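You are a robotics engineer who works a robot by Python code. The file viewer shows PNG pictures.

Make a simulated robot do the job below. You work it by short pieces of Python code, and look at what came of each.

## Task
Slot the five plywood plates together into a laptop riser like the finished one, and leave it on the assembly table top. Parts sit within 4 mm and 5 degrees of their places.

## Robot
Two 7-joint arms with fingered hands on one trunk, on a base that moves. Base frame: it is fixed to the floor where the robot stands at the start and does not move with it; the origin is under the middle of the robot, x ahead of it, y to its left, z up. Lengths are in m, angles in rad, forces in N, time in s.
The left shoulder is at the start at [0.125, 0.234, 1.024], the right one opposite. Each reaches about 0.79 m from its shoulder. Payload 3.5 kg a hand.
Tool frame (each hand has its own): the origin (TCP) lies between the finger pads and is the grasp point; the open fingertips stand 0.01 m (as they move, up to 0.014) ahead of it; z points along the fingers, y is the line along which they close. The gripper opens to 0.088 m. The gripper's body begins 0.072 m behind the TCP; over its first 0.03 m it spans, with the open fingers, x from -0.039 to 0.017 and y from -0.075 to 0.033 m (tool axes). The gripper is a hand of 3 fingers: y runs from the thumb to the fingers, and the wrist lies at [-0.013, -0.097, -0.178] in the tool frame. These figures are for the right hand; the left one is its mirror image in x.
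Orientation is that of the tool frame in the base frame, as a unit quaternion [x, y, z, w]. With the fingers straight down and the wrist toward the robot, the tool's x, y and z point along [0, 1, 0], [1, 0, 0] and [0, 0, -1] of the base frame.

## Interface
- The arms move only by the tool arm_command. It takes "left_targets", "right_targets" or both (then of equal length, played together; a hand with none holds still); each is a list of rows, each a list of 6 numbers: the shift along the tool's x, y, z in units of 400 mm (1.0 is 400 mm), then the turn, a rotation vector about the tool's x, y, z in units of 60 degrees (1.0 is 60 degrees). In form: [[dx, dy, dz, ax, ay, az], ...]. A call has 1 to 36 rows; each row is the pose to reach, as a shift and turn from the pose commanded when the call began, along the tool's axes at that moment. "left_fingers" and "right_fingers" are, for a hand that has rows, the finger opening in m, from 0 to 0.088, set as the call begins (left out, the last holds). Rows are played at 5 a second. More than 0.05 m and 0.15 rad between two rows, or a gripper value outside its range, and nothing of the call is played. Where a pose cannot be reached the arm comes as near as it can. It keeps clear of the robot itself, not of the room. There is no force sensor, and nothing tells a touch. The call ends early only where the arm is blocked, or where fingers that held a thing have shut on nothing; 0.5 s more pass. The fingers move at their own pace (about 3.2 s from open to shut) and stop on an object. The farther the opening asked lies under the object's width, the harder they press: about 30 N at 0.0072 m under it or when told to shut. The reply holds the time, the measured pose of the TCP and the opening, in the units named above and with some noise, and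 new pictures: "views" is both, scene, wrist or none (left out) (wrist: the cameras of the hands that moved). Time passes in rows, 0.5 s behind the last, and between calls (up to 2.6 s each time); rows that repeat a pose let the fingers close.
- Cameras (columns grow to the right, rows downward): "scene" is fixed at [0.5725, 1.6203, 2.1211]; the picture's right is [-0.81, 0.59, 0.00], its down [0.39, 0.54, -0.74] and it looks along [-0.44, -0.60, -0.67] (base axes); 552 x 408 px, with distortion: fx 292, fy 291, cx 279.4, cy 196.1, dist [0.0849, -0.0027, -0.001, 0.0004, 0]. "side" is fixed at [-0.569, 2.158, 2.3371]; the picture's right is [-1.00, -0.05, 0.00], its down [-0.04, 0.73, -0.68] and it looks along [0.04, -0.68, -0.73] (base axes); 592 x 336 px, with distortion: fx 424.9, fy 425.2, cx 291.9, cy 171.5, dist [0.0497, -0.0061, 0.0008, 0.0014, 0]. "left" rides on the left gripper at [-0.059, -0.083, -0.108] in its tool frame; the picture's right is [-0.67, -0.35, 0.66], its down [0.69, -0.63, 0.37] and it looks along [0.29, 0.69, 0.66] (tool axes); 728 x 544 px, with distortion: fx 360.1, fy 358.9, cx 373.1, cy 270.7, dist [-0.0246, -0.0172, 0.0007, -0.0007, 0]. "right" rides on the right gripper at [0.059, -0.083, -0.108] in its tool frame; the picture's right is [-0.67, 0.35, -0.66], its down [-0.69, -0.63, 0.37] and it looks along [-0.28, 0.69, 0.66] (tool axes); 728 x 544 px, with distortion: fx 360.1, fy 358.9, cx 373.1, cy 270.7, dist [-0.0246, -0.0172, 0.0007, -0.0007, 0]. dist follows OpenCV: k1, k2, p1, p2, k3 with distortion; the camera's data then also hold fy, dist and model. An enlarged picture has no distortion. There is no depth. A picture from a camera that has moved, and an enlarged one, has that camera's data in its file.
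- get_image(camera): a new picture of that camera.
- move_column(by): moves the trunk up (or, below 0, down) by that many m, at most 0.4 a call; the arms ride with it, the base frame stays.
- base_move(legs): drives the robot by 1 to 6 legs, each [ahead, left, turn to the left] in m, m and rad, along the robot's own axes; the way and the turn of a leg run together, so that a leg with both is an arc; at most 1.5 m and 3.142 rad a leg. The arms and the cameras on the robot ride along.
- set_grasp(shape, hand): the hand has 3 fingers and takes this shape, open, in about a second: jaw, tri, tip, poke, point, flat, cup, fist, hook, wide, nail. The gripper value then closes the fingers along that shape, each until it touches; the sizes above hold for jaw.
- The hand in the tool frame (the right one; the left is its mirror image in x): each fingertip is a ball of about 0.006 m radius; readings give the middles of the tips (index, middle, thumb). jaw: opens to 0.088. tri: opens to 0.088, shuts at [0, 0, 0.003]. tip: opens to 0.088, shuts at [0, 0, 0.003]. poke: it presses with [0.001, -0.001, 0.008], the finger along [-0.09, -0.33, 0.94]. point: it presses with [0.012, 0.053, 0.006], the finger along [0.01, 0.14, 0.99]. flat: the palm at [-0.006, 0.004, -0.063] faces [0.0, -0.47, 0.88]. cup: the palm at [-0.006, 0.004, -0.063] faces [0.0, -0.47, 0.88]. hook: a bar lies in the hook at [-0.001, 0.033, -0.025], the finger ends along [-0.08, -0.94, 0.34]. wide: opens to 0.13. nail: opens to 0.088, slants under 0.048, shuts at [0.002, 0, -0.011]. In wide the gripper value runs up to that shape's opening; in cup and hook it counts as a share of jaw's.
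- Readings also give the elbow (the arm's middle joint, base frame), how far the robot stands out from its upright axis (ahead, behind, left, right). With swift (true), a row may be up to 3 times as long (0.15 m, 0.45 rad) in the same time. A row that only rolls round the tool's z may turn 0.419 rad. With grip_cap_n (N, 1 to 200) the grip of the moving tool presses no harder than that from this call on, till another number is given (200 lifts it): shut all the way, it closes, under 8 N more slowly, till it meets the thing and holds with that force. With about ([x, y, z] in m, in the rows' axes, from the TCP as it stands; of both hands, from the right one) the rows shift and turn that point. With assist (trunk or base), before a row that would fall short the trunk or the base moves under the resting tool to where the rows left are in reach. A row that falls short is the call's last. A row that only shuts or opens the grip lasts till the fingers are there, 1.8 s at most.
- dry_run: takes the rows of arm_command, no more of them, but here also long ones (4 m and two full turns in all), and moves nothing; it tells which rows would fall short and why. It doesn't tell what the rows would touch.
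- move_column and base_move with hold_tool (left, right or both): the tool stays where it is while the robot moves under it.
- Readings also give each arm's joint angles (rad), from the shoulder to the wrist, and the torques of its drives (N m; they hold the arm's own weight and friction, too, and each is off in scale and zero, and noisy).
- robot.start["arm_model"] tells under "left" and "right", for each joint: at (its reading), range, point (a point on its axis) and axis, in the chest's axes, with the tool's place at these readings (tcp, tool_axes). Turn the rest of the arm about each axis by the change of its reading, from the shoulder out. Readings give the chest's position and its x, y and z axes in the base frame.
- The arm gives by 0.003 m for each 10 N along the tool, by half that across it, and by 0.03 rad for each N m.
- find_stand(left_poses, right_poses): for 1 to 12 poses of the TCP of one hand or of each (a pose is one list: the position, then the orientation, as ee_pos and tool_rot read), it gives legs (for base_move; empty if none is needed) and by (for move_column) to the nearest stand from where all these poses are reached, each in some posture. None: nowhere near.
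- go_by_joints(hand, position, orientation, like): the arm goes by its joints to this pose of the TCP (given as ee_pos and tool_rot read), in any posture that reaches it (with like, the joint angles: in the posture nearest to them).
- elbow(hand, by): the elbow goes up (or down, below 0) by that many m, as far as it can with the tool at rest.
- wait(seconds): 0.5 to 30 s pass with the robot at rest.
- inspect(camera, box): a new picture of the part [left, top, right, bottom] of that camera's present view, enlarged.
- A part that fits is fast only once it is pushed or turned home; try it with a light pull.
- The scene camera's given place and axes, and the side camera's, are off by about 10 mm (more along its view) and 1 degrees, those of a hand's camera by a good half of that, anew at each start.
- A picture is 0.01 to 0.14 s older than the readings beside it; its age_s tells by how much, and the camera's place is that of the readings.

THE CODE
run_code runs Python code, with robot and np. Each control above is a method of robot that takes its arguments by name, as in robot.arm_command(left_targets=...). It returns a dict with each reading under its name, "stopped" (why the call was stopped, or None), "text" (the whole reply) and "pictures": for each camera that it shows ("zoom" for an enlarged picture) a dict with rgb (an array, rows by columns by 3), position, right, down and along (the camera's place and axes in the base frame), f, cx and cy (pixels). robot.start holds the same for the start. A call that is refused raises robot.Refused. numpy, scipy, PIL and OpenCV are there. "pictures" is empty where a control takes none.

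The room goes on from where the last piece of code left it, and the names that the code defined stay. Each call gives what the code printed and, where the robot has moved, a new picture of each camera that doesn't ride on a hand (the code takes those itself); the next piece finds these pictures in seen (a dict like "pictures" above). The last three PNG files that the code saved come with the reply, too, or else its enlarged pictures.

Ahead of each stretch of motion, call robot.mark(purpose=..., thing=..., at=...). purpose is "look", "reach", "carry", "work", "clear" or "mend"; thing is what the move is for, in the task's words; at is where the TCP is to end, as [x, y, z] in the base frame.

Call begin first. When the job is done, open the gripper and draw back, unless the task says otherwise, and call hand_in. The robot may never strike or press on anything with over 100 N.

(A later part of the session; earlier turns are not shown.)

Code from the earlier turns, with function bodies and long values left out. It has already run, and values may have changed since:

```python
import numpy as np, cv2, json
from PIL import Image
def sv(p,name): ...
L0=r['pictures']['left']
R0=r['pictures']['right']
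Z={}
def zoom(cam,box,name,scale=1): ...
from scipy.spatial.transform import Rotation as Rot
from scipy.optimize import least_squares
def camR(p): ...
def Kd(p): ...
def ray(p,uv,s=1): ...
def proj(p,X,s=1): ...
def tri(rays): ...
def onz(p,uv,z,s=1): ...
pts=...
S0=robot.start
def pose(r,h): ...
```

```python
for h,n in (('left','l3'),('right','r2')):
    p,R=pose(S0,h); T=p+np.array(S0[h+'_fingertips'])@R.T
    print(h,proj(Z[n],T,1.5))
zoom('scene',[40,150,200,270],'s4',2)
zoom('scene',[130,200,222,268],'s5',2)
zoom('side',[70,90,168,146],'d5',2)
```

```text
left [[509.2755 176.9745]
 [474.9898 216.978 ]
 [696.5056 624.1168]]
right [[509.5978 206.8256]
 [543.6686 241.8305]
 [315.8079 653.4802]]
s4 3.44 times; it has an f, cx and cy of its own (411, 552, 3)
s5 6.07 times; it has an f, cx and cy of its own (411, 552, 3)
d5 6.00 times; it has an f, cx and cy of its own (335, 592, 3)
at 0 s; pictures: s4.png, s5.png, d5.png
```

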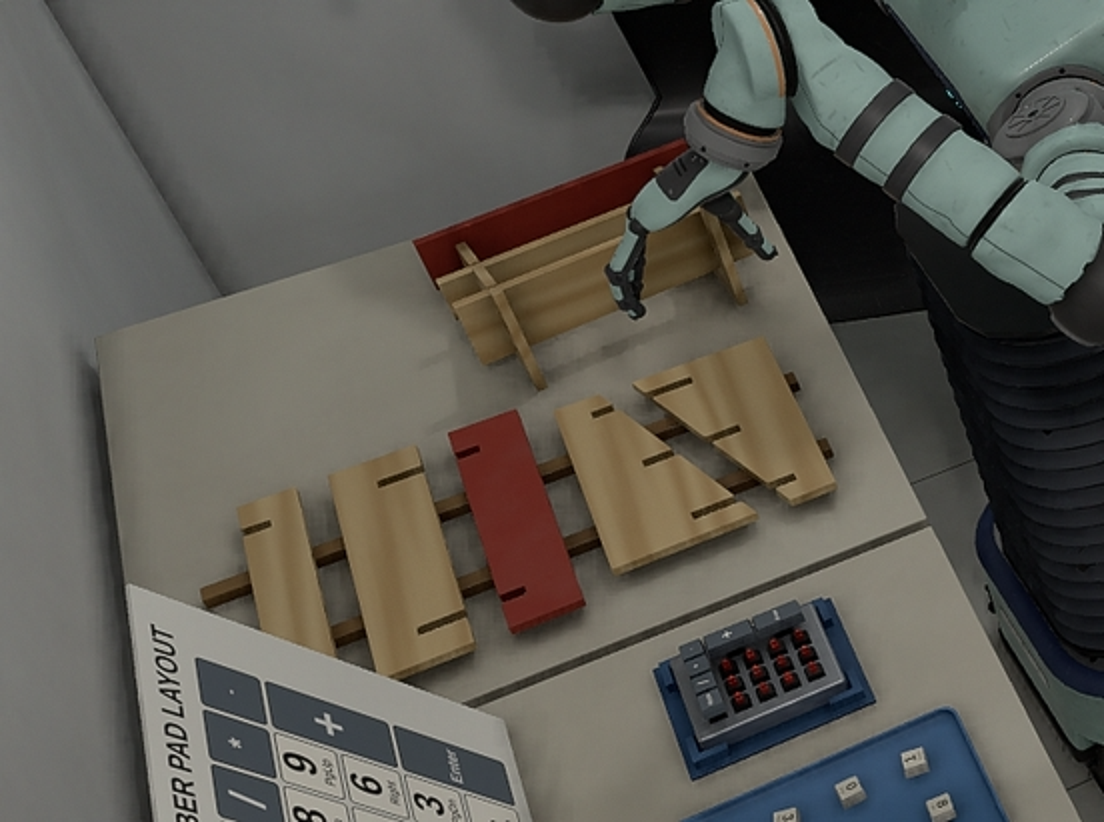

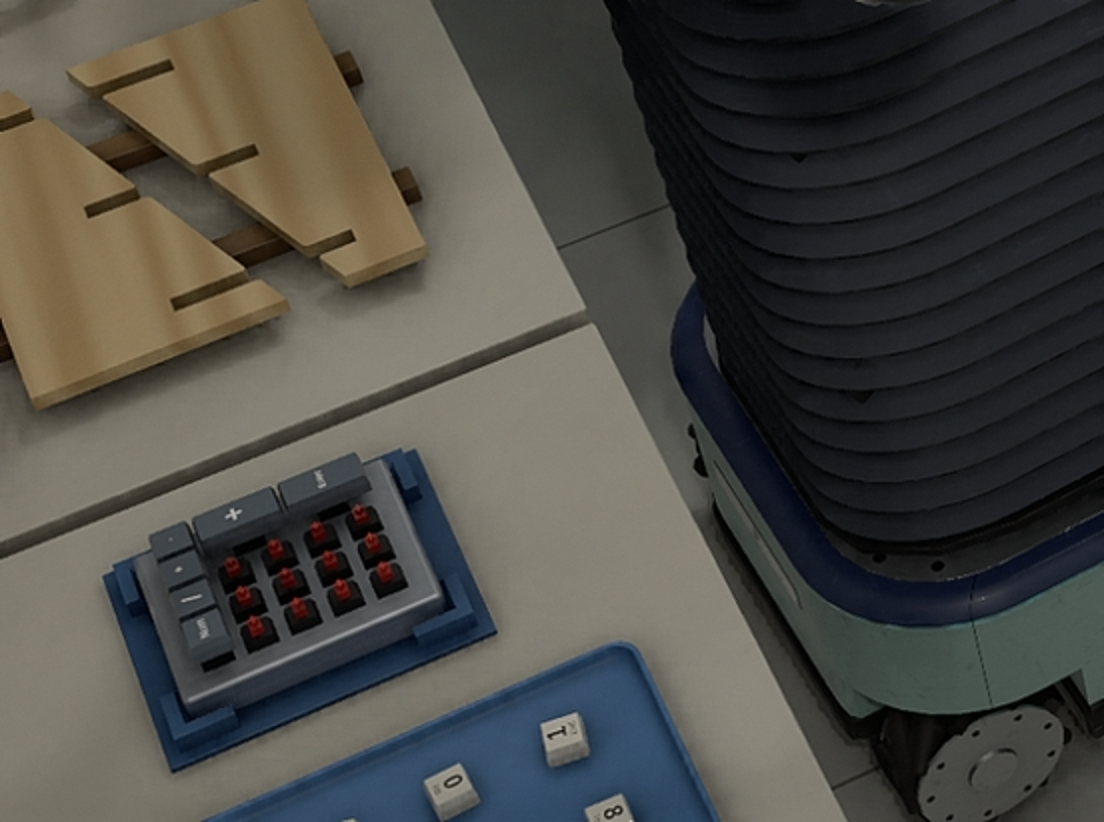

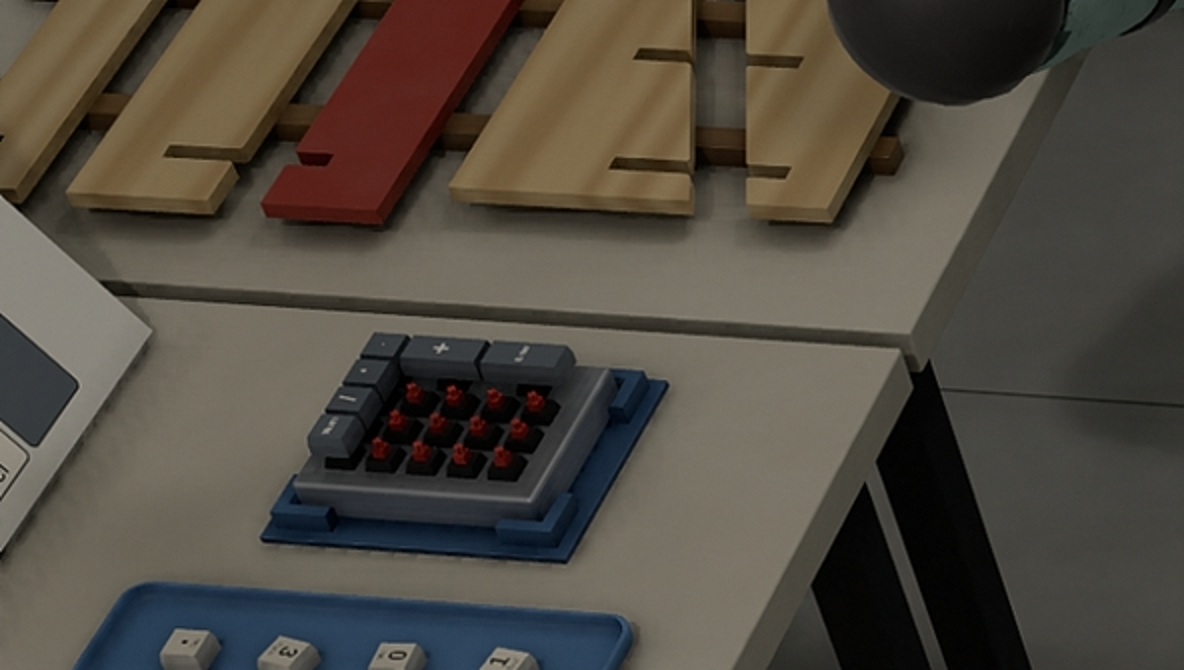

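```python
SC={}; CAM={}
for n in Z:
    CAM[n]={'s':'scene','d':'side','l':'left','r':'right'}[n[0]]; SC[n]=2 if n[0] in 'sd' else 1.5
Z['L0']=L0;SC['L0']=1;CAM['L0']='left';Z['R0']=R0;SC['R0']=1;CAM['R0']='right'
CAL={c:np.zeros(6) for c in ('scene','side','left','right')}
def cor(n,cal=None):
    p=dict(Z[n]); d=(cal or CAL)[CAM[n]]; R=camR(p)
    p['position']=np.array(p['position'])+R@d[:3]; R2=R@Rot.from_rotvec(d[3:]).as_matrix()
    p['right'],p['down'],p['along']=R2.T; return p
OBS={}
def ob(k,**kw):
    OBS.setdefault(k,{}).update(kw)
for k,(a,b,c) in pts.items(): ob(k,l1=a,s2=b,d1=c)
ob('r_nl',l1=(292,807))
ob('A_hb',l2=(432,385),s2=(664,483),d1=(584,507))
ob('A_ht',l2=(621,597),s2=(886,399),d1=(809,518))
ob('A_lb',l2=(887,37),s2=(569,234),d1=(738,257))
ob('A_lt',l2=(990,78),s2=(640,209),d1=(809,260))
ob('B_lt',l2=(677,663),s2=(939,375),d1=(860,524))
ob('B_lb',l2=(771,770),s2=(1011,349),d1=(938,527))
ob('t_fr',r1=(1029,373),s4=(96,338),d3=(265,378))
ob('t_nl',s5=(585,310),d5=(912,334))
ob('k1',l3=(768,360),s5=(103,576))
ob('k2',l3=(919,613),s5=(415,449),d5=(668,381))
ob('k3',l3=(616,472),s5=(172,770),d5=(261,540))
ob('f_red_far',r1=(288,254),s1=(200,301))
ob('f_red_far2',r1=(254,226),s1=(205,310))
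ob('f_foot',s1=(421,569),d2=(324,524))
ob('f_foot2',s1=(438,563),d2=(341,524))
ob('f_w_far',s1=(274,421),d2=(204,308))
KN={}
for h,pre in (('left','L'),('right','R')):
    p,R=pose(S0,h); T=p+np.array(S0[h+'_fingertips'])@R.T
    for i,nm in enumerate('imt'): KN[pre+nm]=T[i]
ob('Li',l3=(525,187),d3=(399,548)); ob('Lm',l3=(486,231),s1=(598,428),d3=(386,570)); ob('Lt',l3=(748,678),s1=(826,322),d3=(622,560))
ob('Ri',r2=(530,200),s3=(352,608),d4=(317,97)); ob('Rm',r2=(569,245)); ob('Rt',r2=(341,655))
PL={k:'top' for k in OBS if k[:2] in('r_','a_','b_','A_','B_')}
PL.update({'t_fr':'tab','t_nl':'tab','f_foot':'tab','f_foot2':'tab'})
def BA(verbose=True):
    global CAL,PT,ZP
    cams=list(CAL); ks=[k for k in OBS if len(OBS[k])>1 or k in KN]
    X0=[KN[k] if k in KN else tri([ray(cor(n),uv,SC[n]) for n,uv in OBS[k].items()])[0] for k in ks]
    pls=sorted(set(PL.values()))
    x0=np.r_[np.concatenate([CAL[c] for c in cams]),[0.8]*len(pls),np.ravel(X0)]
    # pre-computed normalised coords
    O=[]
    for i,k in enumerate(ks):
        for n,uv in OBS[k].items():
            o,v=ray(Z[n],uv,SC[n]); R=camR(Z[n]); vc=R.T@v
            O.append((i,cams.index(CAM[n]),o,R,vc[:2]/vc[2],n,k))
    I=np.array([o[0] for o in O]);C=np.array([o[1] for o in O]);Oo=np.array([o[2] for o in O]);RR=np.array([o[3] for o in O]);NN=np.array([o[4] for o in O])
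    sig=np.array([0.0006 if cams[c] in('scene','side') else 0.002 for c in C])
    def res(x,full=False):
        cal=x[:24].reshape(4,6); zp=dict(zip(pls,x[24:24+len(pls)])); X=x[24+len(pls):].reshape(-1,3)
        dR=Rot.from_rotvec(cal[:,3:]).as_matrix()
        Xc=np.einsum('nji,nj->ni',RR,X[I]-Oo)-cal[C,:3]
        Xc=np.einsum('nji,nj->ni',dR[C],Xc)
        e=(Xc[:,:2]/Xc[:,2:]-NN)/sig[:,None]
        if full: return e
        out=[e.ravel()]
        for j,c in enumerate(cams):
            s=1 if c in('scene','side') else 0.6
            out.append(cal[j,:3]/(s*np.array([.008,.008,.014]))); out.append(cal[j,3:]/(s*0.014))
        for i,k in enumerate(ks):
            if k in KN: out.append((X[i]-KN[k])/0.0012)
            if k in PL: out.append([(X[i,2]-zp[PL[k]])/0.0004])
        return np.concatenate(out)
    s=least_squares(res,x0,loss='soft_l1',f_scale=2)
    CAL={c:s.x[6*j:6*j+6] for j,c in enumerate(cams)}; ZP=dict(zip(pls,s.x[24:24+len(pls)])); PT=dict(zip(ks,s.x[24+len(pls):].reshape(-1,3)))
    e=res(s.x,True)
    if verbose:
        print(CAL,ZP,'rms',np.sqrt((e**2).mean()))
        for o,ee in zip(O,e):
            if np.linalg.norm(ee)>2.5: print('  big',o[5],o[6],ee)
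BA()
for k in PT: print(k,PT[k], PT[k]-KN[k] if k in KN else '')
```

```text
{'scene': array([ 0.0088,  0.0013, -0.0071, -0.0077,  0.0075, -0.017 ]), 'side': array([-0.0024, -0.0013, -0.0012, -0.0003, -0.0032,  0.0072]), 'left': array([-0.004 , -0.0037,  0.0096, -0.0069, -0.0012, -0.0009]), 'right': array([-0.0037,  0.0011,  0.0025,  0.0025, -0.0057, -0.0016])} {'tab': np.float64(0.7990517167844671), 'top': np.float64(0.8209491660736274)} rms 0.4378393364302793
r_fr [0.6627 0.0309 0.8209] 
r_nr [0.6055 0.0337 0.8209] 
r_nl [0.6171 0.2923 0.8208] 
r_fl [0.6742 0.2893 0.8211] 
a_fr [0.8305 0.022  0.821 ] 
a_nr [0.7856 0.0246 0.8209] 
b_fr [0.7593 0.0262 0.8211] 
b_nr [0.6892 0.0296 0.821 ] 
b_nl [0.7012 0.2874 0.8207] 
A_hb [0.5885 0.2745 0.8211] 
A_ht [0.4701 0.2799 0.8209] 
A_lb [0.5783 0.0555 0.821 ] 
A_lt [0.5395 0.0567 0.821 ] 
B_lt [0.442  0.2818 0.821 ] 
B_lb [0.4025 0.2839 0.8209] 
t_fr [ 0.9048 -0.3149  0.799 ] 
t_nl [0.3507 0.3462 0.799 ] 
k1 [0.5929 0.3823 0.805 ] 
k2 [0.4506 0.3905 0.8048] 
k3 [0.6004 0.5049 0.8044] 
f_red_far [ 0.6261 -0.2004  0.8662] 
f_red_far2 [ 0.6258 -0.1916  0.866 ] 
f_foot [ 0.5847 -0.0058  0.7991] 
f_foot2 [ 0.5763 -0.0055  0.7991] 
f_w_far [ 0.6154 -0.0236  0.9059] 
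Li [0.4976 0.3194 1.1119] [0.0001 0.0001 0.0002]
Lm [0.4987 0.3336 1.1103] [-0.0001  0.0007  0.0004]
Lt [0.3992 0.3226 1.1118] [ 0.0002 -0.0012 -0.0004]
Ri [ 0.572  -0.4335  1.0516] [0.0002 0.0008 0.    ]
Rm [ 0.5737 -0.4484  1.0499] [-0.0006 -0.0012  0.    ]
Rt [ 0.4737 -0.4379  1.0515] [ 0.      0.0004 -0.0002]
at 0 s; pictures: none, as the robot has not moved
```

```python
def rect(n,z,x0,x1,y0,y1,res=0.0004):
    # top view: up=+x, left=+y
    xs=np.arange(x1,x0,-res); ys=np.arange(y1,y0,-res)
    G=np.stack(np.meshgrid(xs,ys,indexing='ij'),-1); P=np.concatenate([G,np.full(G.shape[:2]+(1,),z)],-1).reshape(-1,3)
    p=cor(n); Xc=(P-p['position'])@camR(p); K,d=Kd(p)
    u=Xc[:,:2]/Xc[:,2:]
    r2=(u**2).sum(1,keepdims=True); u=u*(1+d[0]*r2+d[1]*r2**2)
    uv=(u*[K[0,0],K[1,1]]+K[:2,2]).reshape(G.shape).astype(np.float32)
    return cv2.remap(p['rgb'],uv[...,0],uv[...,1],cv2.INTER_CUBIC)
def zoom(cam,box,name,scale=None,save=True):
    r=robot.inspect(camera=cam,box=[int(b) for b in box]); p=r['pictures']['zoom']; Z[name]=p; CAM[name]=cam
    scale=scale or (2 if cam in('scene','side') else 1.5); SC[name]=scale
    if save:
        im=Image.fromarray(p['rgb']); im.resize((int(im.width*scale),int(im.height*scale)),Image.BICUBIC).save(name+'.png')
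    return p
zt=ZP['top']
def f(n,uvs,z=None): return np.array([onz(cor(n),uv,z or zt,SC[n]) for uv in uvs])
print('a',f('l1',[(470,104),(539,131),(93,563),(53,518),(442,173),(424,190),(124,484),(113,494)]))
print('b',f('l1',[(582,148),(723,201),(188,677),(112,592),(580,235),(559,253),(211,572),(195,585)]))
print('r',f('l1',[(785,225),(939,283),(292,806),(214,714),(751,314),(728,333),(312,680),(294,695)]))
print('A',f('l2',[(887,37),(990,78),(621,597),(432,385),(903,104),(880,122),(748,291),(727,307),(595,459),(576,472)]))
print('B',f('s2',[(897,119),(691,190),(939,375),(1011,349)]),f('l2',[(781,648),(756,662),(963,446),(936,462)]))
print('batten',f('d1',[(190,299),(179,314),(106,411),(94,427),(1006,461),(997,477)],zt-0.009))
zoom('left',[570,290,690,380],'l4');zoom('left',[620,225,728,306],'l5');zoom('left',[450,185,530,245],'l6')
```

```text
a [[0.8306 0.0219 0.8209]
 [0.7858 0.0245 0.8209]
 [0.7959 0.2825 0.8209]
 [0.8425 0.2813 0.8209]
 [0.8116 0.0537 0.8209]
 [0.8123 0.0631 0.8209]
 [0.8205 0.2445 0.8209]
 [0.8213 0.2517 0.8209]]
b [[0.7604 0.026  0.8209]
 [0.6895 0.0294 0.8209]
 [0.7001 0.2869 0.8209]
 [0.7717 0.2854 0.8209]
 [0.7266 0.0578 0.8209]
 [0.7275 0.067  0.8209]
 [0.7355 0.2476 0.8209]
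 [0.7367 0.2565 0.8209]]
r [[0.6626 0.0309 0.8209]
 [0.6055 0.0337 0.8209]
 [0.6164 0.2917 0.8209]
 [0.6753 0.2895 0.8209]
 [0.6443 0.0624 0.8209]
 [0.6448 0.071  0.8209]
 [0.6543 0.252  0.8209]
 [0.6548 0.2611 0.8209]]
A [[0.5778 0.0558 0.8209]
 [0.5395 0.0568 0.8209]
 [0.4697 0.2799 0.8209]
 [0.5896 0.2746 0.8209]
 [0.5524 0.0765 0.8209]
 [0.5525 0.0857 0.8209]
 [0.5324 0.1627 0.8209]
 [0.5325 0.172  0.8209]
 [0.5165 0.2489 0.8209]
 [0.517  0.2579 0.8209]]
B [[0.3927 0.0644 0.8209]
 [0.5108 0.0567 0.8209]
 [0.4421 0.2809 0.8209]
 [0.4029 0.2844 0.8209]] [[0.4291 0.2533 0.8209]
 [0.4295 0.2624 0.8209]
 [0.4487 0.1671 0.8209]
 [0.4492 0.1759 0.8209]]
batten [[0.8727 0.0932 0.8119]
 [0.8732 0.1069 0.8119]
 [0.8774 0.1929 0.8119]
 [0.8781 0.2067 0.8119]
 [0.3878 0.2164 0.8119]
 [0.3887 0.2299 0.8119]]
at 0 s; pictures: l4.png, l5.png, l6.png
```

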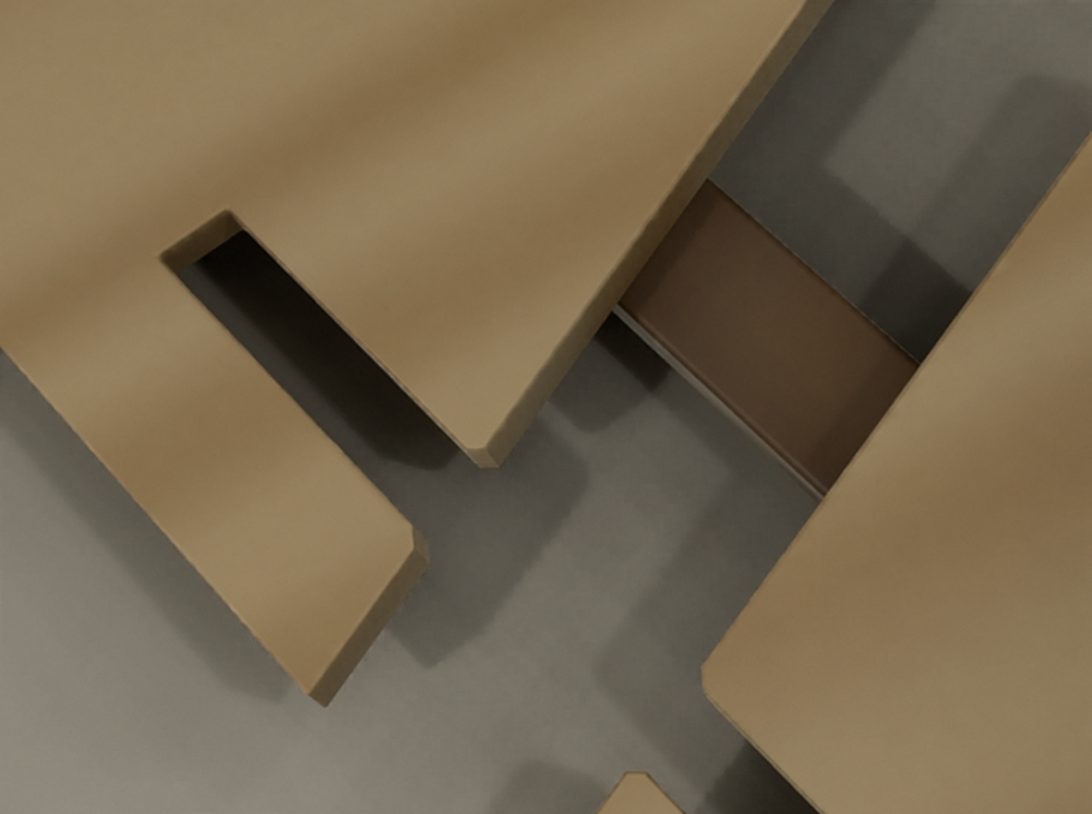

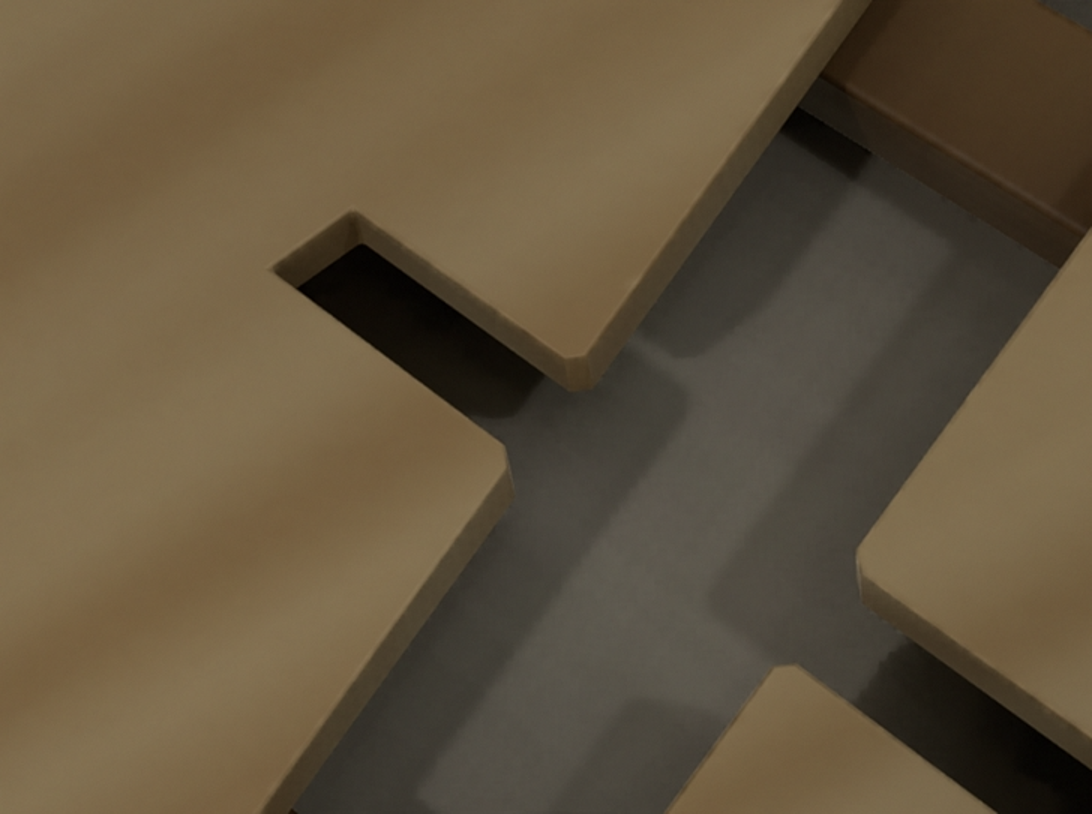

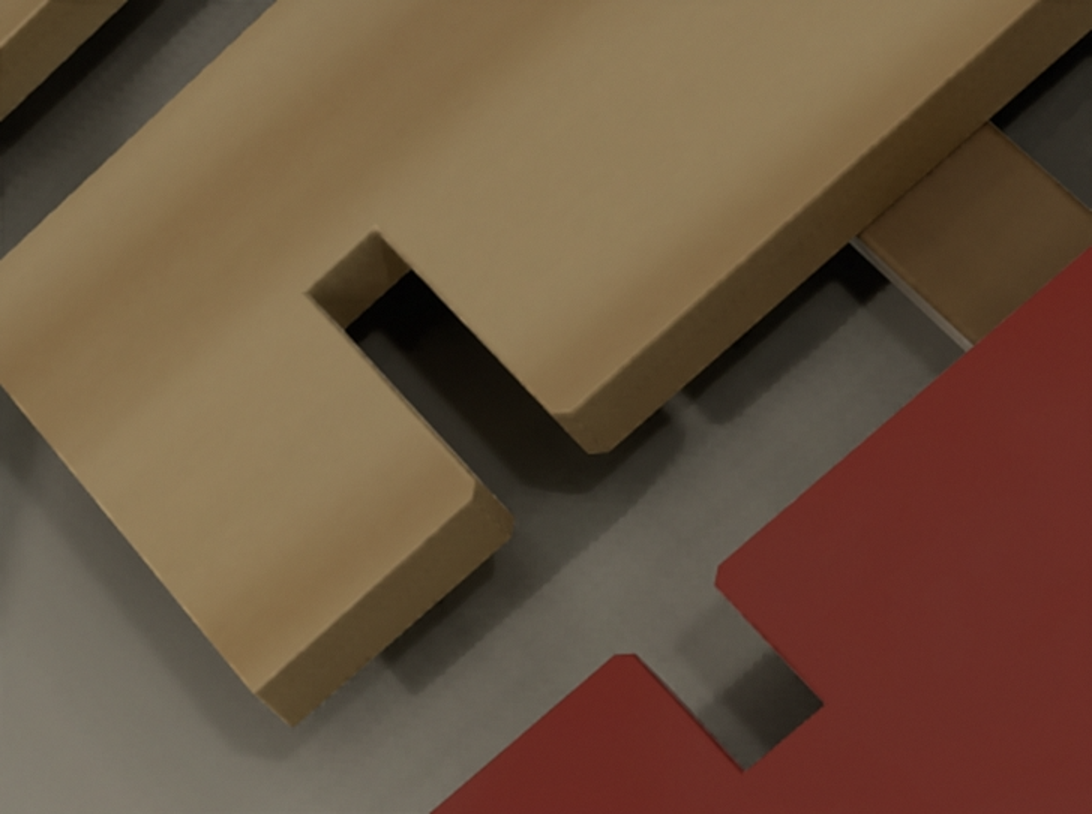

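```python
P=f('l4',[(229,209),(159,257),(471,449),(485,447),(413,526),(415,545),(308,692)]);print(P, np.linalg.norm(P[0]-P[1]))
P=f('l5',[(352,210),(271,268),(564,358),(584,356),(503,444),(507,464)]);print(P, np.linalg.norm(P[0]-P[1]))
P=f('l6',[(377,230),(305,292),(555,413),(571,412),(474,477),(473,495),(255,691),(717,583),(719,567),(823,705),(744,772),(636,655),(617,655)]);print(P, np.linalg.norm(P[0]-P[1]))
def zof(n,uv,xy):
    o,v=ray(cor(n),uv,SC[n]); t=np.dot(xy[:2]-o[:2],v[:2])/np.dot(v[:2],v[:2]); return (o+t*v)[2]
print('thick',zt-zof('l6',(294,727),P[6]),zt-zof('l6',(609,452),P[3]))
P=f('r1',[(254,226),(288,254)],0.866);print(P,np.linalg.norm(P[0]-P[1]))
print('red bottom',zof('r1',(275,391),P[1]))
P=f('r1',[(219,526),(247,513)],0.799);print(P,np.linalg.norm(P[0]-P[1]),zof('r1',(220,444),P[0]))
print('table',f('d2',[(1024,217)],0.799),f('l2',[(120,135)],0.799))
print('fin near',f('d2',[(858,169)],0.866),f('d2',[(767,289)],0.906))
zoom('right',[0,80,120,200],'r3')
```

```text
[[0.5164 0.2486 0.8209]
 [0.5169 0.258  0.8209]
 [0.4808 0.25   0.8209]
 [0.4801 0.2488 0.8209]
 [0.4779 0.26   0.8209]
 [0.4762 0.2613 0.8209]
 [0.4705 0.2804 0.8209]] 0.009368182364997592
[[0.5324 0.1628 0.8209]
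 [0.5328 0.1719 0.8209]
 [0.5078 0.1637 0.8209]
 [0.5068 0.1625 0.8209]
 [0.5047 0.1735 0.8209]
 [0.503  0.1749 0.8209]] 0.009162018687092127
[[0.7359 0.2476 0.8209]
 [0.7368 0.2571 0.8209]
 [0.7014 0.2491 0.8209]
 [0.7001 0.248  0.8209]
 [0.7026 0.2588 0.8209]
 [0.701  0.2602 0.8209]
 [0.702  0.2888 0.8209]
 [0.6724 0.2505 0.8209]
 [0.6736 0.2493 0.8209]
 [0.6537 0.2521 0.8209]
 [0.6541 0.2613 0.8209]
 [0.6726 0.2604 0.8209]
 [0.6742 0.2616 0.8209]] 0.009502897288239581
thick 0.008601130588524297 0.008757726660750254
[[ 0.6257 -0.1916  0.866 ]
 [ 0.6263 -0.2003  0.866 ]] 0.0086761236693488
red bottom 0.8089137751263518
[[ 0.59   -0.2224  0.799 ]
 [ 0.5978 -0.2224  0.799 ]] 0.007788987975078123 0.8382647744317584
table [[ 0.314  -0.2823  0.799 ]] [[0.9418 0.3107 0.799 ]]
fin near [[ 0.367  -0.2156  0.866 ]] [[ 0.3582 -0.0479  0.906 ]]
at 0 s; pictures: r3.png
```

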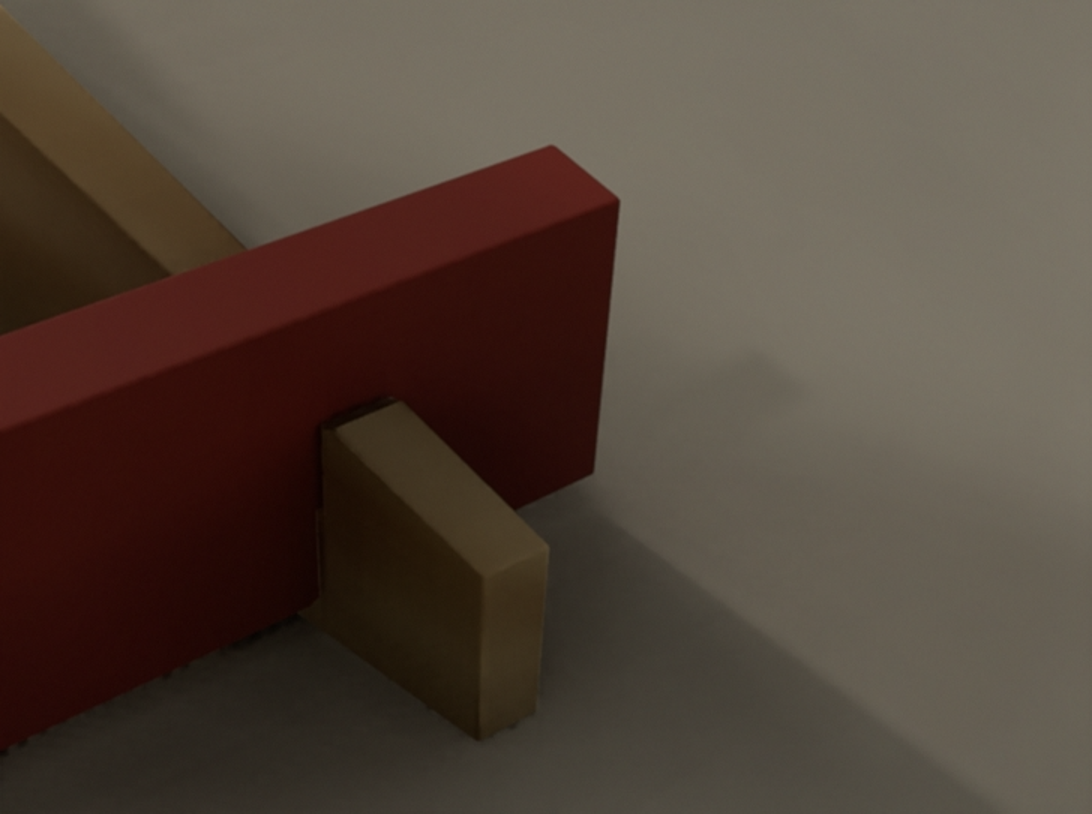

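```python
def Rax(ax,deg): return Rot.from_rotvec(np.array(ax,float)/np.linalg.norm(ax)*np.radians(deg)).as_matrix()
RX=lambda d:Rax([1,0,0],d); RY=lambda d:Rax([0,1,0],d); RZ=lambda d:Rax([0,0,1],d)
def TT(p,R=np.eye(3)):
    T=np.eye(4);T[:3,:3]=R;T[:3,3]=p;return T
inv=np.linalg.inv
DOWN=np.array([[0,1,0],[1,0,0],[0,0,-1.]])
def p7(T): return list(map(float,np.r_[T[:3,3],Rot.from_matrix(T[:3,:3]).as_quat()]))
AM=S0['arm_model']
def chest(r):
    M=np.array(r['chest axes']).T;U,S,Vt=np.linalg.svd(M); return TT(r['chest position'],U@Vt)
def rodr(a,t):
    K=np.array([[0,-a[2],a[1]],[a[2],0,-a[0]],[-a[1],a[0],0]]);return np.eye(3)+np.sin(t)*K+(1-np.cos(t))*K@K
AMn={h:{k:np.array(v,float) for k,v in AM[h].items()} for h in AM}
for h in AMn:
    AMn[h]['axis']/=np.linalg.norm(AMn[h]['axis'],axis=1,keepdims=True)
    U,S_,Vt=np.linalg.svd(AMn[h]['tool_axes'].T); AMn[h]['T0']=TT(AMn[h]['tcp'],U@Vt)
def FK(h,q,C,full=False):
    m=AMn[h];T=C.copy();P=[];A=[]
    for i in range(7):
        P.append(T[:3,:3]@m['point'][i]+T[:3,3]);A.append(T[:3,:3]@m['axis'][i])
        R=rodr(m['axis'][i],q[i]-m['at'][i]);T=T@TT(m['point'][i]-R@m['point'][i],R)
    T=T@m['T0']
    return (T,np.array(P),np.array(A)) if full else T
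C0=chest(S0)
for h in('left','right'):
    T,P,A=FK(h,S0[h+'_joint angles'],C0,True);print(T[:3],P,np.linalg.norm(np.diff(P,axis=0),axis=1),(inv(T)@np.c_[P,np.ones(7)].T).T[5:])
Lp=[TT([x,0.17,0.818],DOWN) for x in (0.44,0.54,0.64,0.73,0.815)]
Rp=[TT([0.67,-0.15,0.89],DOWN),TT([0.845,-0.15,0.85],DOWN),TT([0.74,-0.055,0.87],RY(-20)@RZ(90)@DOWN),TT([0.74,-0.245,0.87],RY(-20)@RZ(90)@DOWN)]
print(robot.find_stand(left_poses=[p7(T) for T in Lp],right_poses=[p7(T) for T in Rp])['text'])
print(robot.find_stand(right_poses=[p7(TT([0.93,-0.15,0.85],DOWN))])['text'])
def rel(T0,T):
    D=inv(T0)@T; return list(map(float,np.r_[D[:3,3]/0.4,Rot.from_matrix(D[:3,:3]).as_rotvec()/np.radians(60)]))
def meas(r,h): return TT(*pose(r,h))
print(robot.dry_run(left_targets=[rel(meas(S0,'left'),T) for T in Lp]))
print(robot.dry_run(right_targets=[rel(meas(S0,'right'),T) for T in Rp]))
```

```text
[[-0.0028  1.      0.0031  0.4445]
 [ 1.      0.0028 -0.0001  0.3238]
 [-0.0001  0.0031 -1.      1.1161]] [[0.0995 0.1732 1.0111]
 [0.1244 0.2345 1.0238]
 [0.1416 0.3202 1.0464]
 [0.1992 0.5113 1.1203]
 [0.2549 0.4695 1.1863]
 [0.347  0.3362 1.2937]
 [0.3802 0.3362 1.2499]] [0.0674 0.0903 0.2128 0.0959 0.1944 0.055 ] [[ 0.0126 -0.0969 -0.1778  1.    ]
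 [ 0.0126 -0.0638 -0.134   1.    ]]
[[ 0.0016  1.      0.0052  0.5177]
 [ 1.     -0.0016 -0.0012 -0.4388]
 [-0.0012  0.0052 -1.      1.0556]] [[ 0.0995 -0.1728  1.0111]
 [ 0.1247 -0.2315  1.0327]
 [ 0.2122 -0.2144  1.047 ]
 [ 0.4189 -0.1991  1.0949]
 [ 0.4383 -0.2793  1.144 ]
 [ 0.4199 -0.4511  1.233 ]
 [ 0.4532 -0.4513  1.1893]] [0.0674 0.0903 0.2128 0.096  0.1944 0.055 ] [[-0.0127 -0.0969 -0.1779  1.    ]
 [-0.0128 -0.0638 -0.1339  1.    ]]
legs: [[0.075, 0.15, 0.0]]
by: 0.0
legs: [[0.15, 0.0, 0.0], [0.0, 0.0, 0.524]]
by: 0.0
{'stopped': None, 'text': 'left hand would fall short: row 1, 5 (row 1: joint 4, 6 at its end (1 is at the shoulder); short by 0.084 m and 0.0 rad; the last pose is in reach with the trunk moved by -0.1 m; with assist the robot looks for a place from which the rows are in reach)\nleft fingertips at the last pose, as now bent (base frame): [[0.863, 0.164, 0.818], [0.864, 0.178, 0.817], [0.764, 0.169, 0.819]]', 'left hand would fall short': 'row 1, 5 (row 1: joint 4, 6 at its end (1 is at the shoulder); short by 0.084 m and 0.0 rad; the last pose is in reach with the trunk moved by -0.1 m; with assist the robot looks for a place from which the rows are in reach)', 'left fingertips at the last pose, as now bent (base frame)': [[0.863, 0.164, 0.818], [0.864, 0.178, 0.817], [0.764, 0.169, 0.819]], 'pictures': {}}
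{'stopped': None, 'text': 'right hand would fall short: row 2, 3 (row 2: the arm is stretched; short by 0.035 m and 0.0 rad; another posture of the arm reaches the last pose; with assist the robot looks for a place from which the rows are in reach)\nright fingertips at the last pose, as now bent (base frame): [[0.734, -0.196, 0.868], [0.747, -0.195, 0.872], [0.738, -0.295, 0.871]]', 'right hand would fall short': 'row 2, 3 (row 2: the arm is stretched; short by 0.035 m and 0.0 rad; another posture of the arm reaches the last pose; with assist the robot looks for a place from which the rows are in reach)', 'right fingertips at the last pose, as now bent (base frame)': [[0.734, -0.196, 0.868], [0.747, -0.195, 0.872], [0.738, -0.295, 0.871]], 'pictures': {}}
at 0 s; pictures: scene, side
```

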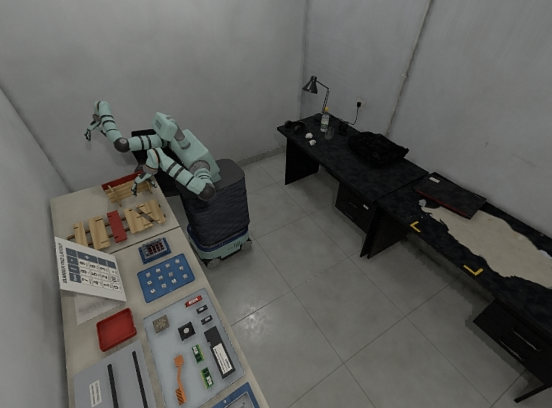

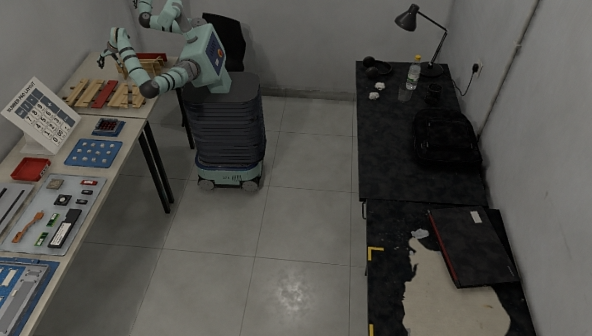

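```python
zoom('side',[120,10,290,200],'d6',2)
zoom('scene',[120,100,280,280],'s6',2)
zoom('side',[130,90,280,200],'d7',2)
```

```text
at 0 s; pictures: d6.png, s6.png, d7.png
```

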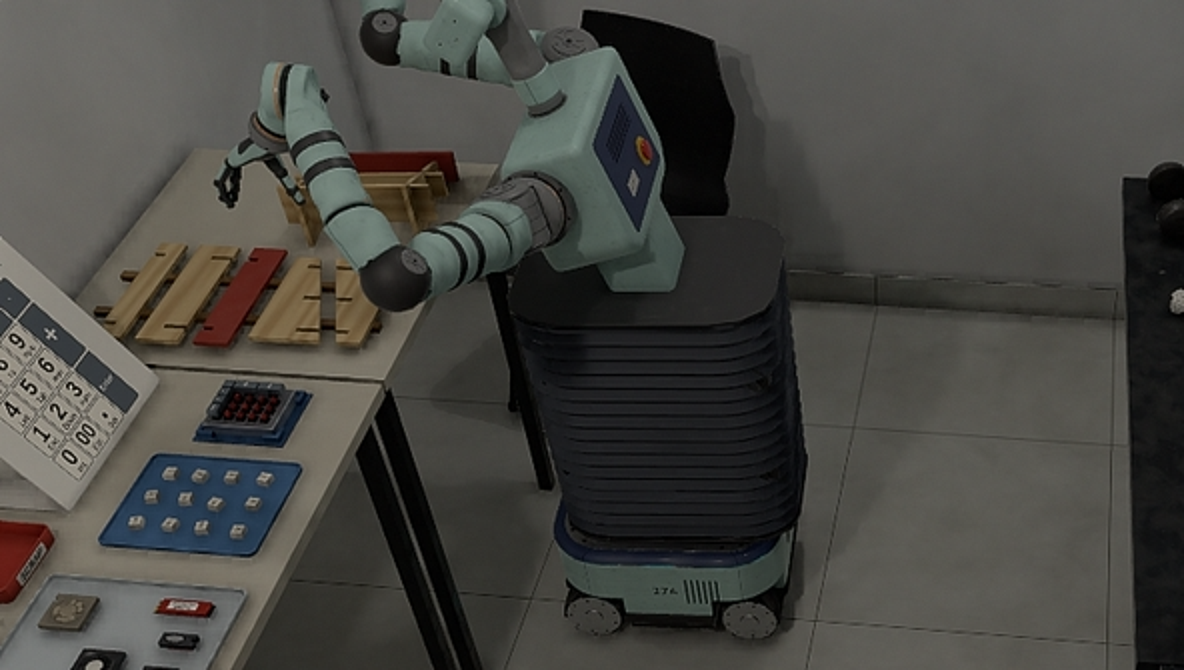

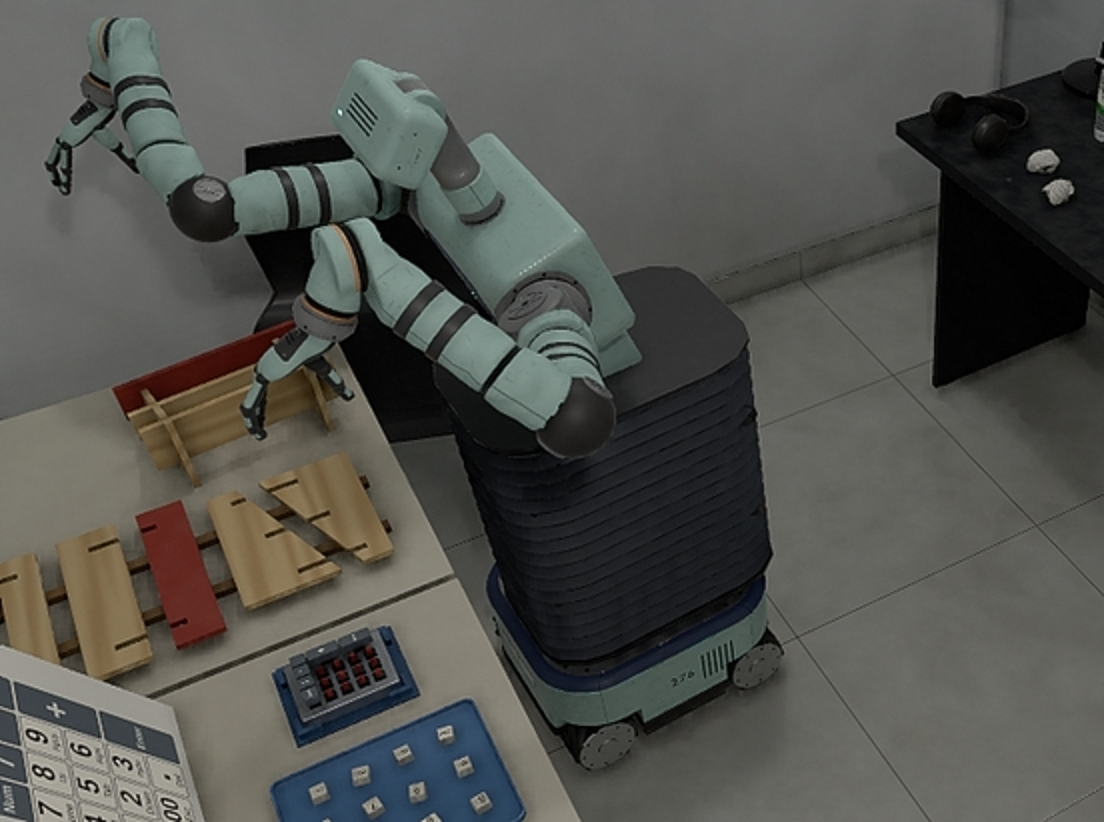

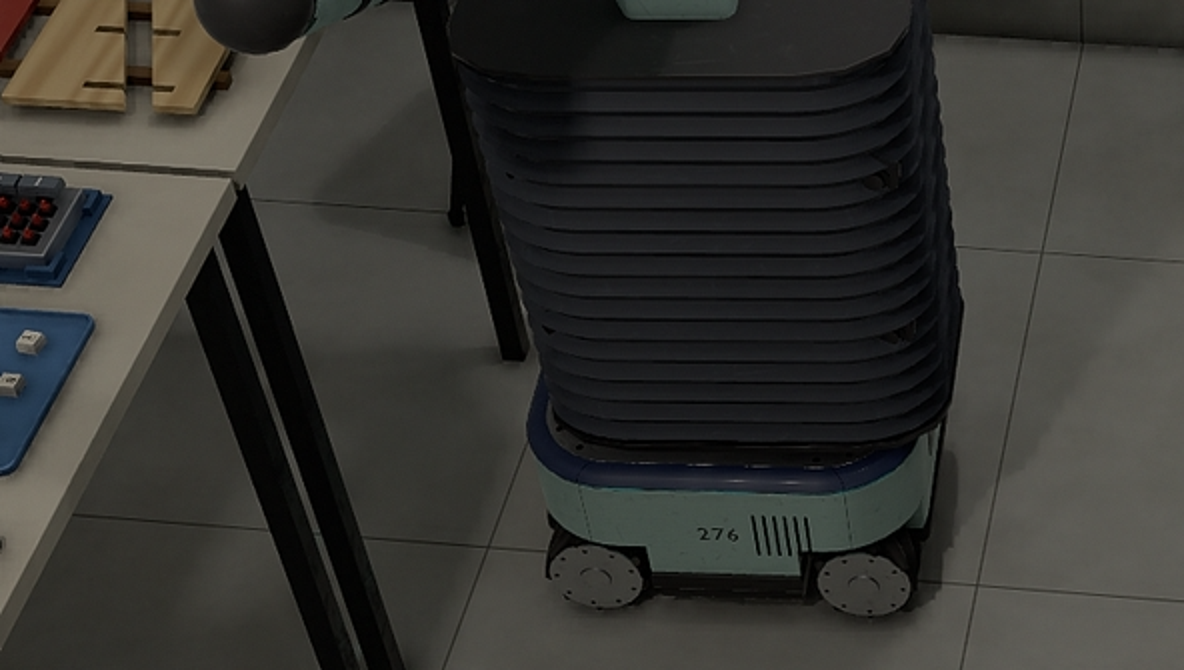

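```python
def ony(n,uv,y,ax=1):
    o,v=ray(cor(n),uv,SC[n]); return o+v*(y-o[ax])/v[ax]
def T2(**kw): return tri([ray(cor(n),uv,SC[n]) for n,uv in kw.items()])
print('wheel',T2(d7=(596,579),s6=(607,744)),T2(d7=(862,586),s6=(757,667)))
print('trunk foot',T2(d6=(675,291),s6=(641,360)))
for z in (0.72,0.75,0.78): print(z,f('d6',[(509,295),(515,318),(560,328),(720,326),(783,265),(745,217)],z), f('s6',[(433,375),(447,425),(748,335),(680,266)],z))
print('leg',f('d7',[(503,360),(526,360)],0.001))
print('sign',T2(l3=(697,215),d5=(153,329)),T2(L0=(274,127),s4=(129,585)))
print('wall corner', [ony('s4',uv,0.93,0) for uv in [(50,8),(222,293)]],[ony('d3',uv,0.93,0) for uv in [(760,8),(868,385)]])
```

```text
wheel (array([0.1603, 0.1838, 0.0567]), [np.float64(0.0037128535203266306), np.float64(0.0037128535203266445)]) (array([-0.1533,  0.1872,  0.0589]), [np.float64(0.000716609853052121), np.float64(0.0007166098530519625)])
trunk foot (array([-0.0668,  0.0554,  0.7695]), [np.float64(0.00017710884619115565), np.float64(0.0001771088461910772)])
0.72 [[ 0.2425  0.0125  0.72  ]
 [ 0.2171  0.0778  0.72  ]
 [ 0.1326  0.1026  0.72  ]
 [-0.1442  0.0861  0.72  ]
 [-0.2355 -0.0958  0.72  ]
 [-0.1485 -0.245   0.72  ]] [[ 0.204  -0.1573  0.72  ]
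 [ 0.2309 -0.0291  0.72  ]
 [-0.269   0.0394  0.72  ]
 [-0.2704 -0.2014  0.72  ]]
0.75 [[ 0.2275  0.0523  0.75  ]
 [ 0.2026  0.1164  0.75  ]
 [ 0.1197  0.1407  0.75  ]
 [-0.152   0.1245  0.75  ]
 [-0.2416 -0.054   0.75  ]
 [-0.1562 -0.2004  0.75  ]] [[ 0.2118 -0.1191  0.75  ]
 [ 0.2381  0.0064  0.75  ]
 [-0.2511  0.0734  0.75  ]
 [-0.2525 -0.1622  0.75  ]]
0.78 [[ 0.2125  0.0921  0.78  ]
 [ 0.188   0.1549  0.78  ]
 [ 0.1067  0.1788  0.78  ]
 [-0.1599  0.1629  0.78  ]
 [-0.2477 -0.0123  0.78  ]
 [-0.164  -0.1559  0.78  ]] [[ 0.2196 -0.0809  0.78  ]
 [ 0.2453  0.0418  0.78  ]
 [-0.2332  0.1074  0.78  ]
 [-0.2345 -0.1231  0.78  ]]
leg [[ 0.3701 -0.2305  0.001 ]
 [ 0.3401 -0.2317  0.001 ]]
sign (array([0.7035, 0.3662, 0.8071]), [np.float64(0.00025383768394263655), np.float64(0.00025383768394261687)]) (array([0.8521, 0.3584, 1.0646]), [np.float64(0.00019303099484861342), np.float64(0.0001930309948485872)])
wall corner [array([ 0.93  , -1.4475,  0.5502]), array([ 0.93  , -1.4484,  0.0298])] [array([ 0.93  , -1.1346,  0.5925]), array([ 0.93  , -1.1291,  0.2965])]
at 0 s; pictures: none, as the robot has not moved
```

```python
for x in (0.82,0.84,0.86,0.88,0.9,0.93):
    r=robot.dry_run(left_targets=[rel(meas(S0,'left'),TT([x,0.22,0.82],DOWN))]); print(x,r['text'].split('\n')[0][:260])
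for x in (0.40,0.44,0.48,0.52):
    r=robot.dry_run(left_targets=[rel(meas(S0,'left'),TT([x,0.16,0.82],DOWN))]); print(x,r['text'].split('\n')[0][:260])
```

```text
0.82 left hand would fall short: row 1 (row 1: the arm is stretched; short by 0.01 m and 0.0 rad; the last pose is in reach with the trunk moved by -0.05 m; with assist the robot looks for a place from which the rows are in reach)
0.84 left hand would fall short: row 1 (row 1: the arm is stretched; short by 0.035 m and 0.0 rad; the last pose is in reach with the trunk moved by -0.05 m; with assist the robot looks for a place from which the rows are in reach)
0.86 left hand would fall short: row 1 (row 1: the arm is stretched; short by 0.059 m and 0.0 rad; the last pose is in reach with the trunk moved by -0.1 m; with assist the robot looks for a place from which the rows are in reach)
0.88 left hand would fall short: row 1 (row 1: the arm is stretched; short by 0.083 m and 0.0 rad; no clear posture reaches the last pose from here; it does with the base 0.2 m ahead and 0.0 to the left; with assist the robot looks for a place from which the rows a
0.9 left hand would fall short: row 1 (row 1: the arm is stretched; short by 0.107 m and 0.0 rad; no clear posture reaches the last pose from here; it does with the base 0.2 m ahead and 0.0 to the left; with assist the robot looks for a place from which the rows a
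0.93 left hand would fall short: row 1 (row 1: the arm is stretched; short by 0.141 m and 0.0 rad; no clear posture reaches the last pose from here; it does with the base 0.2 m ahead and 0.0 to the left; with assist the robot looks for a place from which the rows a
0.4 left hand would fall short: row 1 (row 1: joint 4 at its end (1 is at the shoulder); short by 0.158 m and 0.0 rad; the last pose is in reach with the trunk moved by 0.05 m; with assist the robot looks for a place from which the rows are in reach)
0.44 left hand would fall short: row 1 (row 1: joint 4, 6 at its end (1 is at the shoulder); short by 0.085 m and 0.0 rad; another posture of the arm reaches the last pose; with assist the robot looks for a place from which the rows are in reach)
0.48 every row is in reach
0.52 every row is in reach
at 0 s; pictures: scene, side
```

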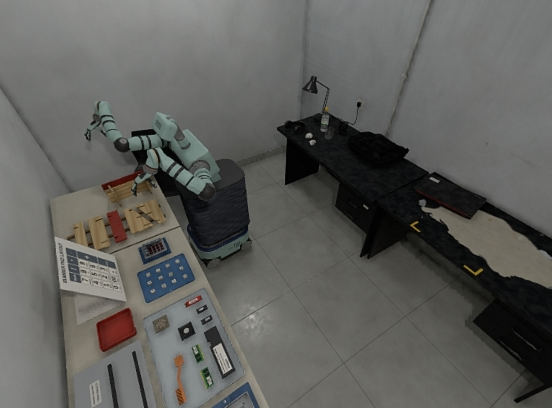

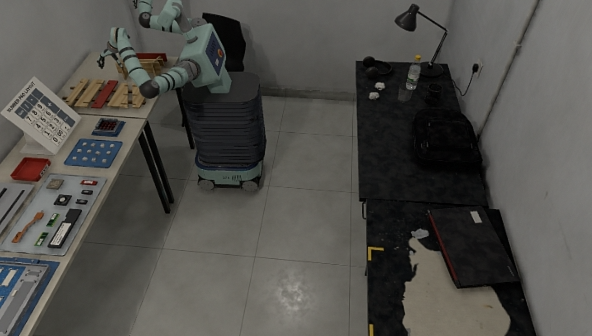

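```python
TL=meas(S0,'left')
def tool(T,X): return (inv(T)@np.r_[X,1])[:3]
for nm,uv,y in [('tip',(622,560),.324),('ip',(592,524),.329),('mcp',(556,460),.324),('cmc',(525,412),.324),('mtip',(386,570),.333),('mdip',(360,547),.338),('mpip',(343,497),.345),('mmcp',(380,425),.345)]:
    print(nm,tool(TL,ony('d3',uv,y)))
print(tool(TL,T2(d3=(592,524),s1=(803,302))[0]))
zoom('side',[92,46,130,72],'d8',2)
zoom('left',[340,390,500,530],'l7')
zoom('scene',[125,168,165,202],'s7',2)
```

```text
tip [ 0.0001 -0.0497  0.0016]
ip [ 0.0051 -0.0447 -0.0194]
mcp [-0.     -0.0361 -0.0472]
cmc [-0.0001 -0.0301 -0.07  ]
mtip [0.0089 0.0507 0.0031]
mdip [ 0.0138  0.0553 -0.0115]
mpip [ 0.0207  0.0502 -0.0406]
mmcp [ 0.0207  0.0225 -0.0757]
[ 0.0025 -0.0431 -0.0171]
at 0 s; pictures: d8.png, l7.png, s7.png
```

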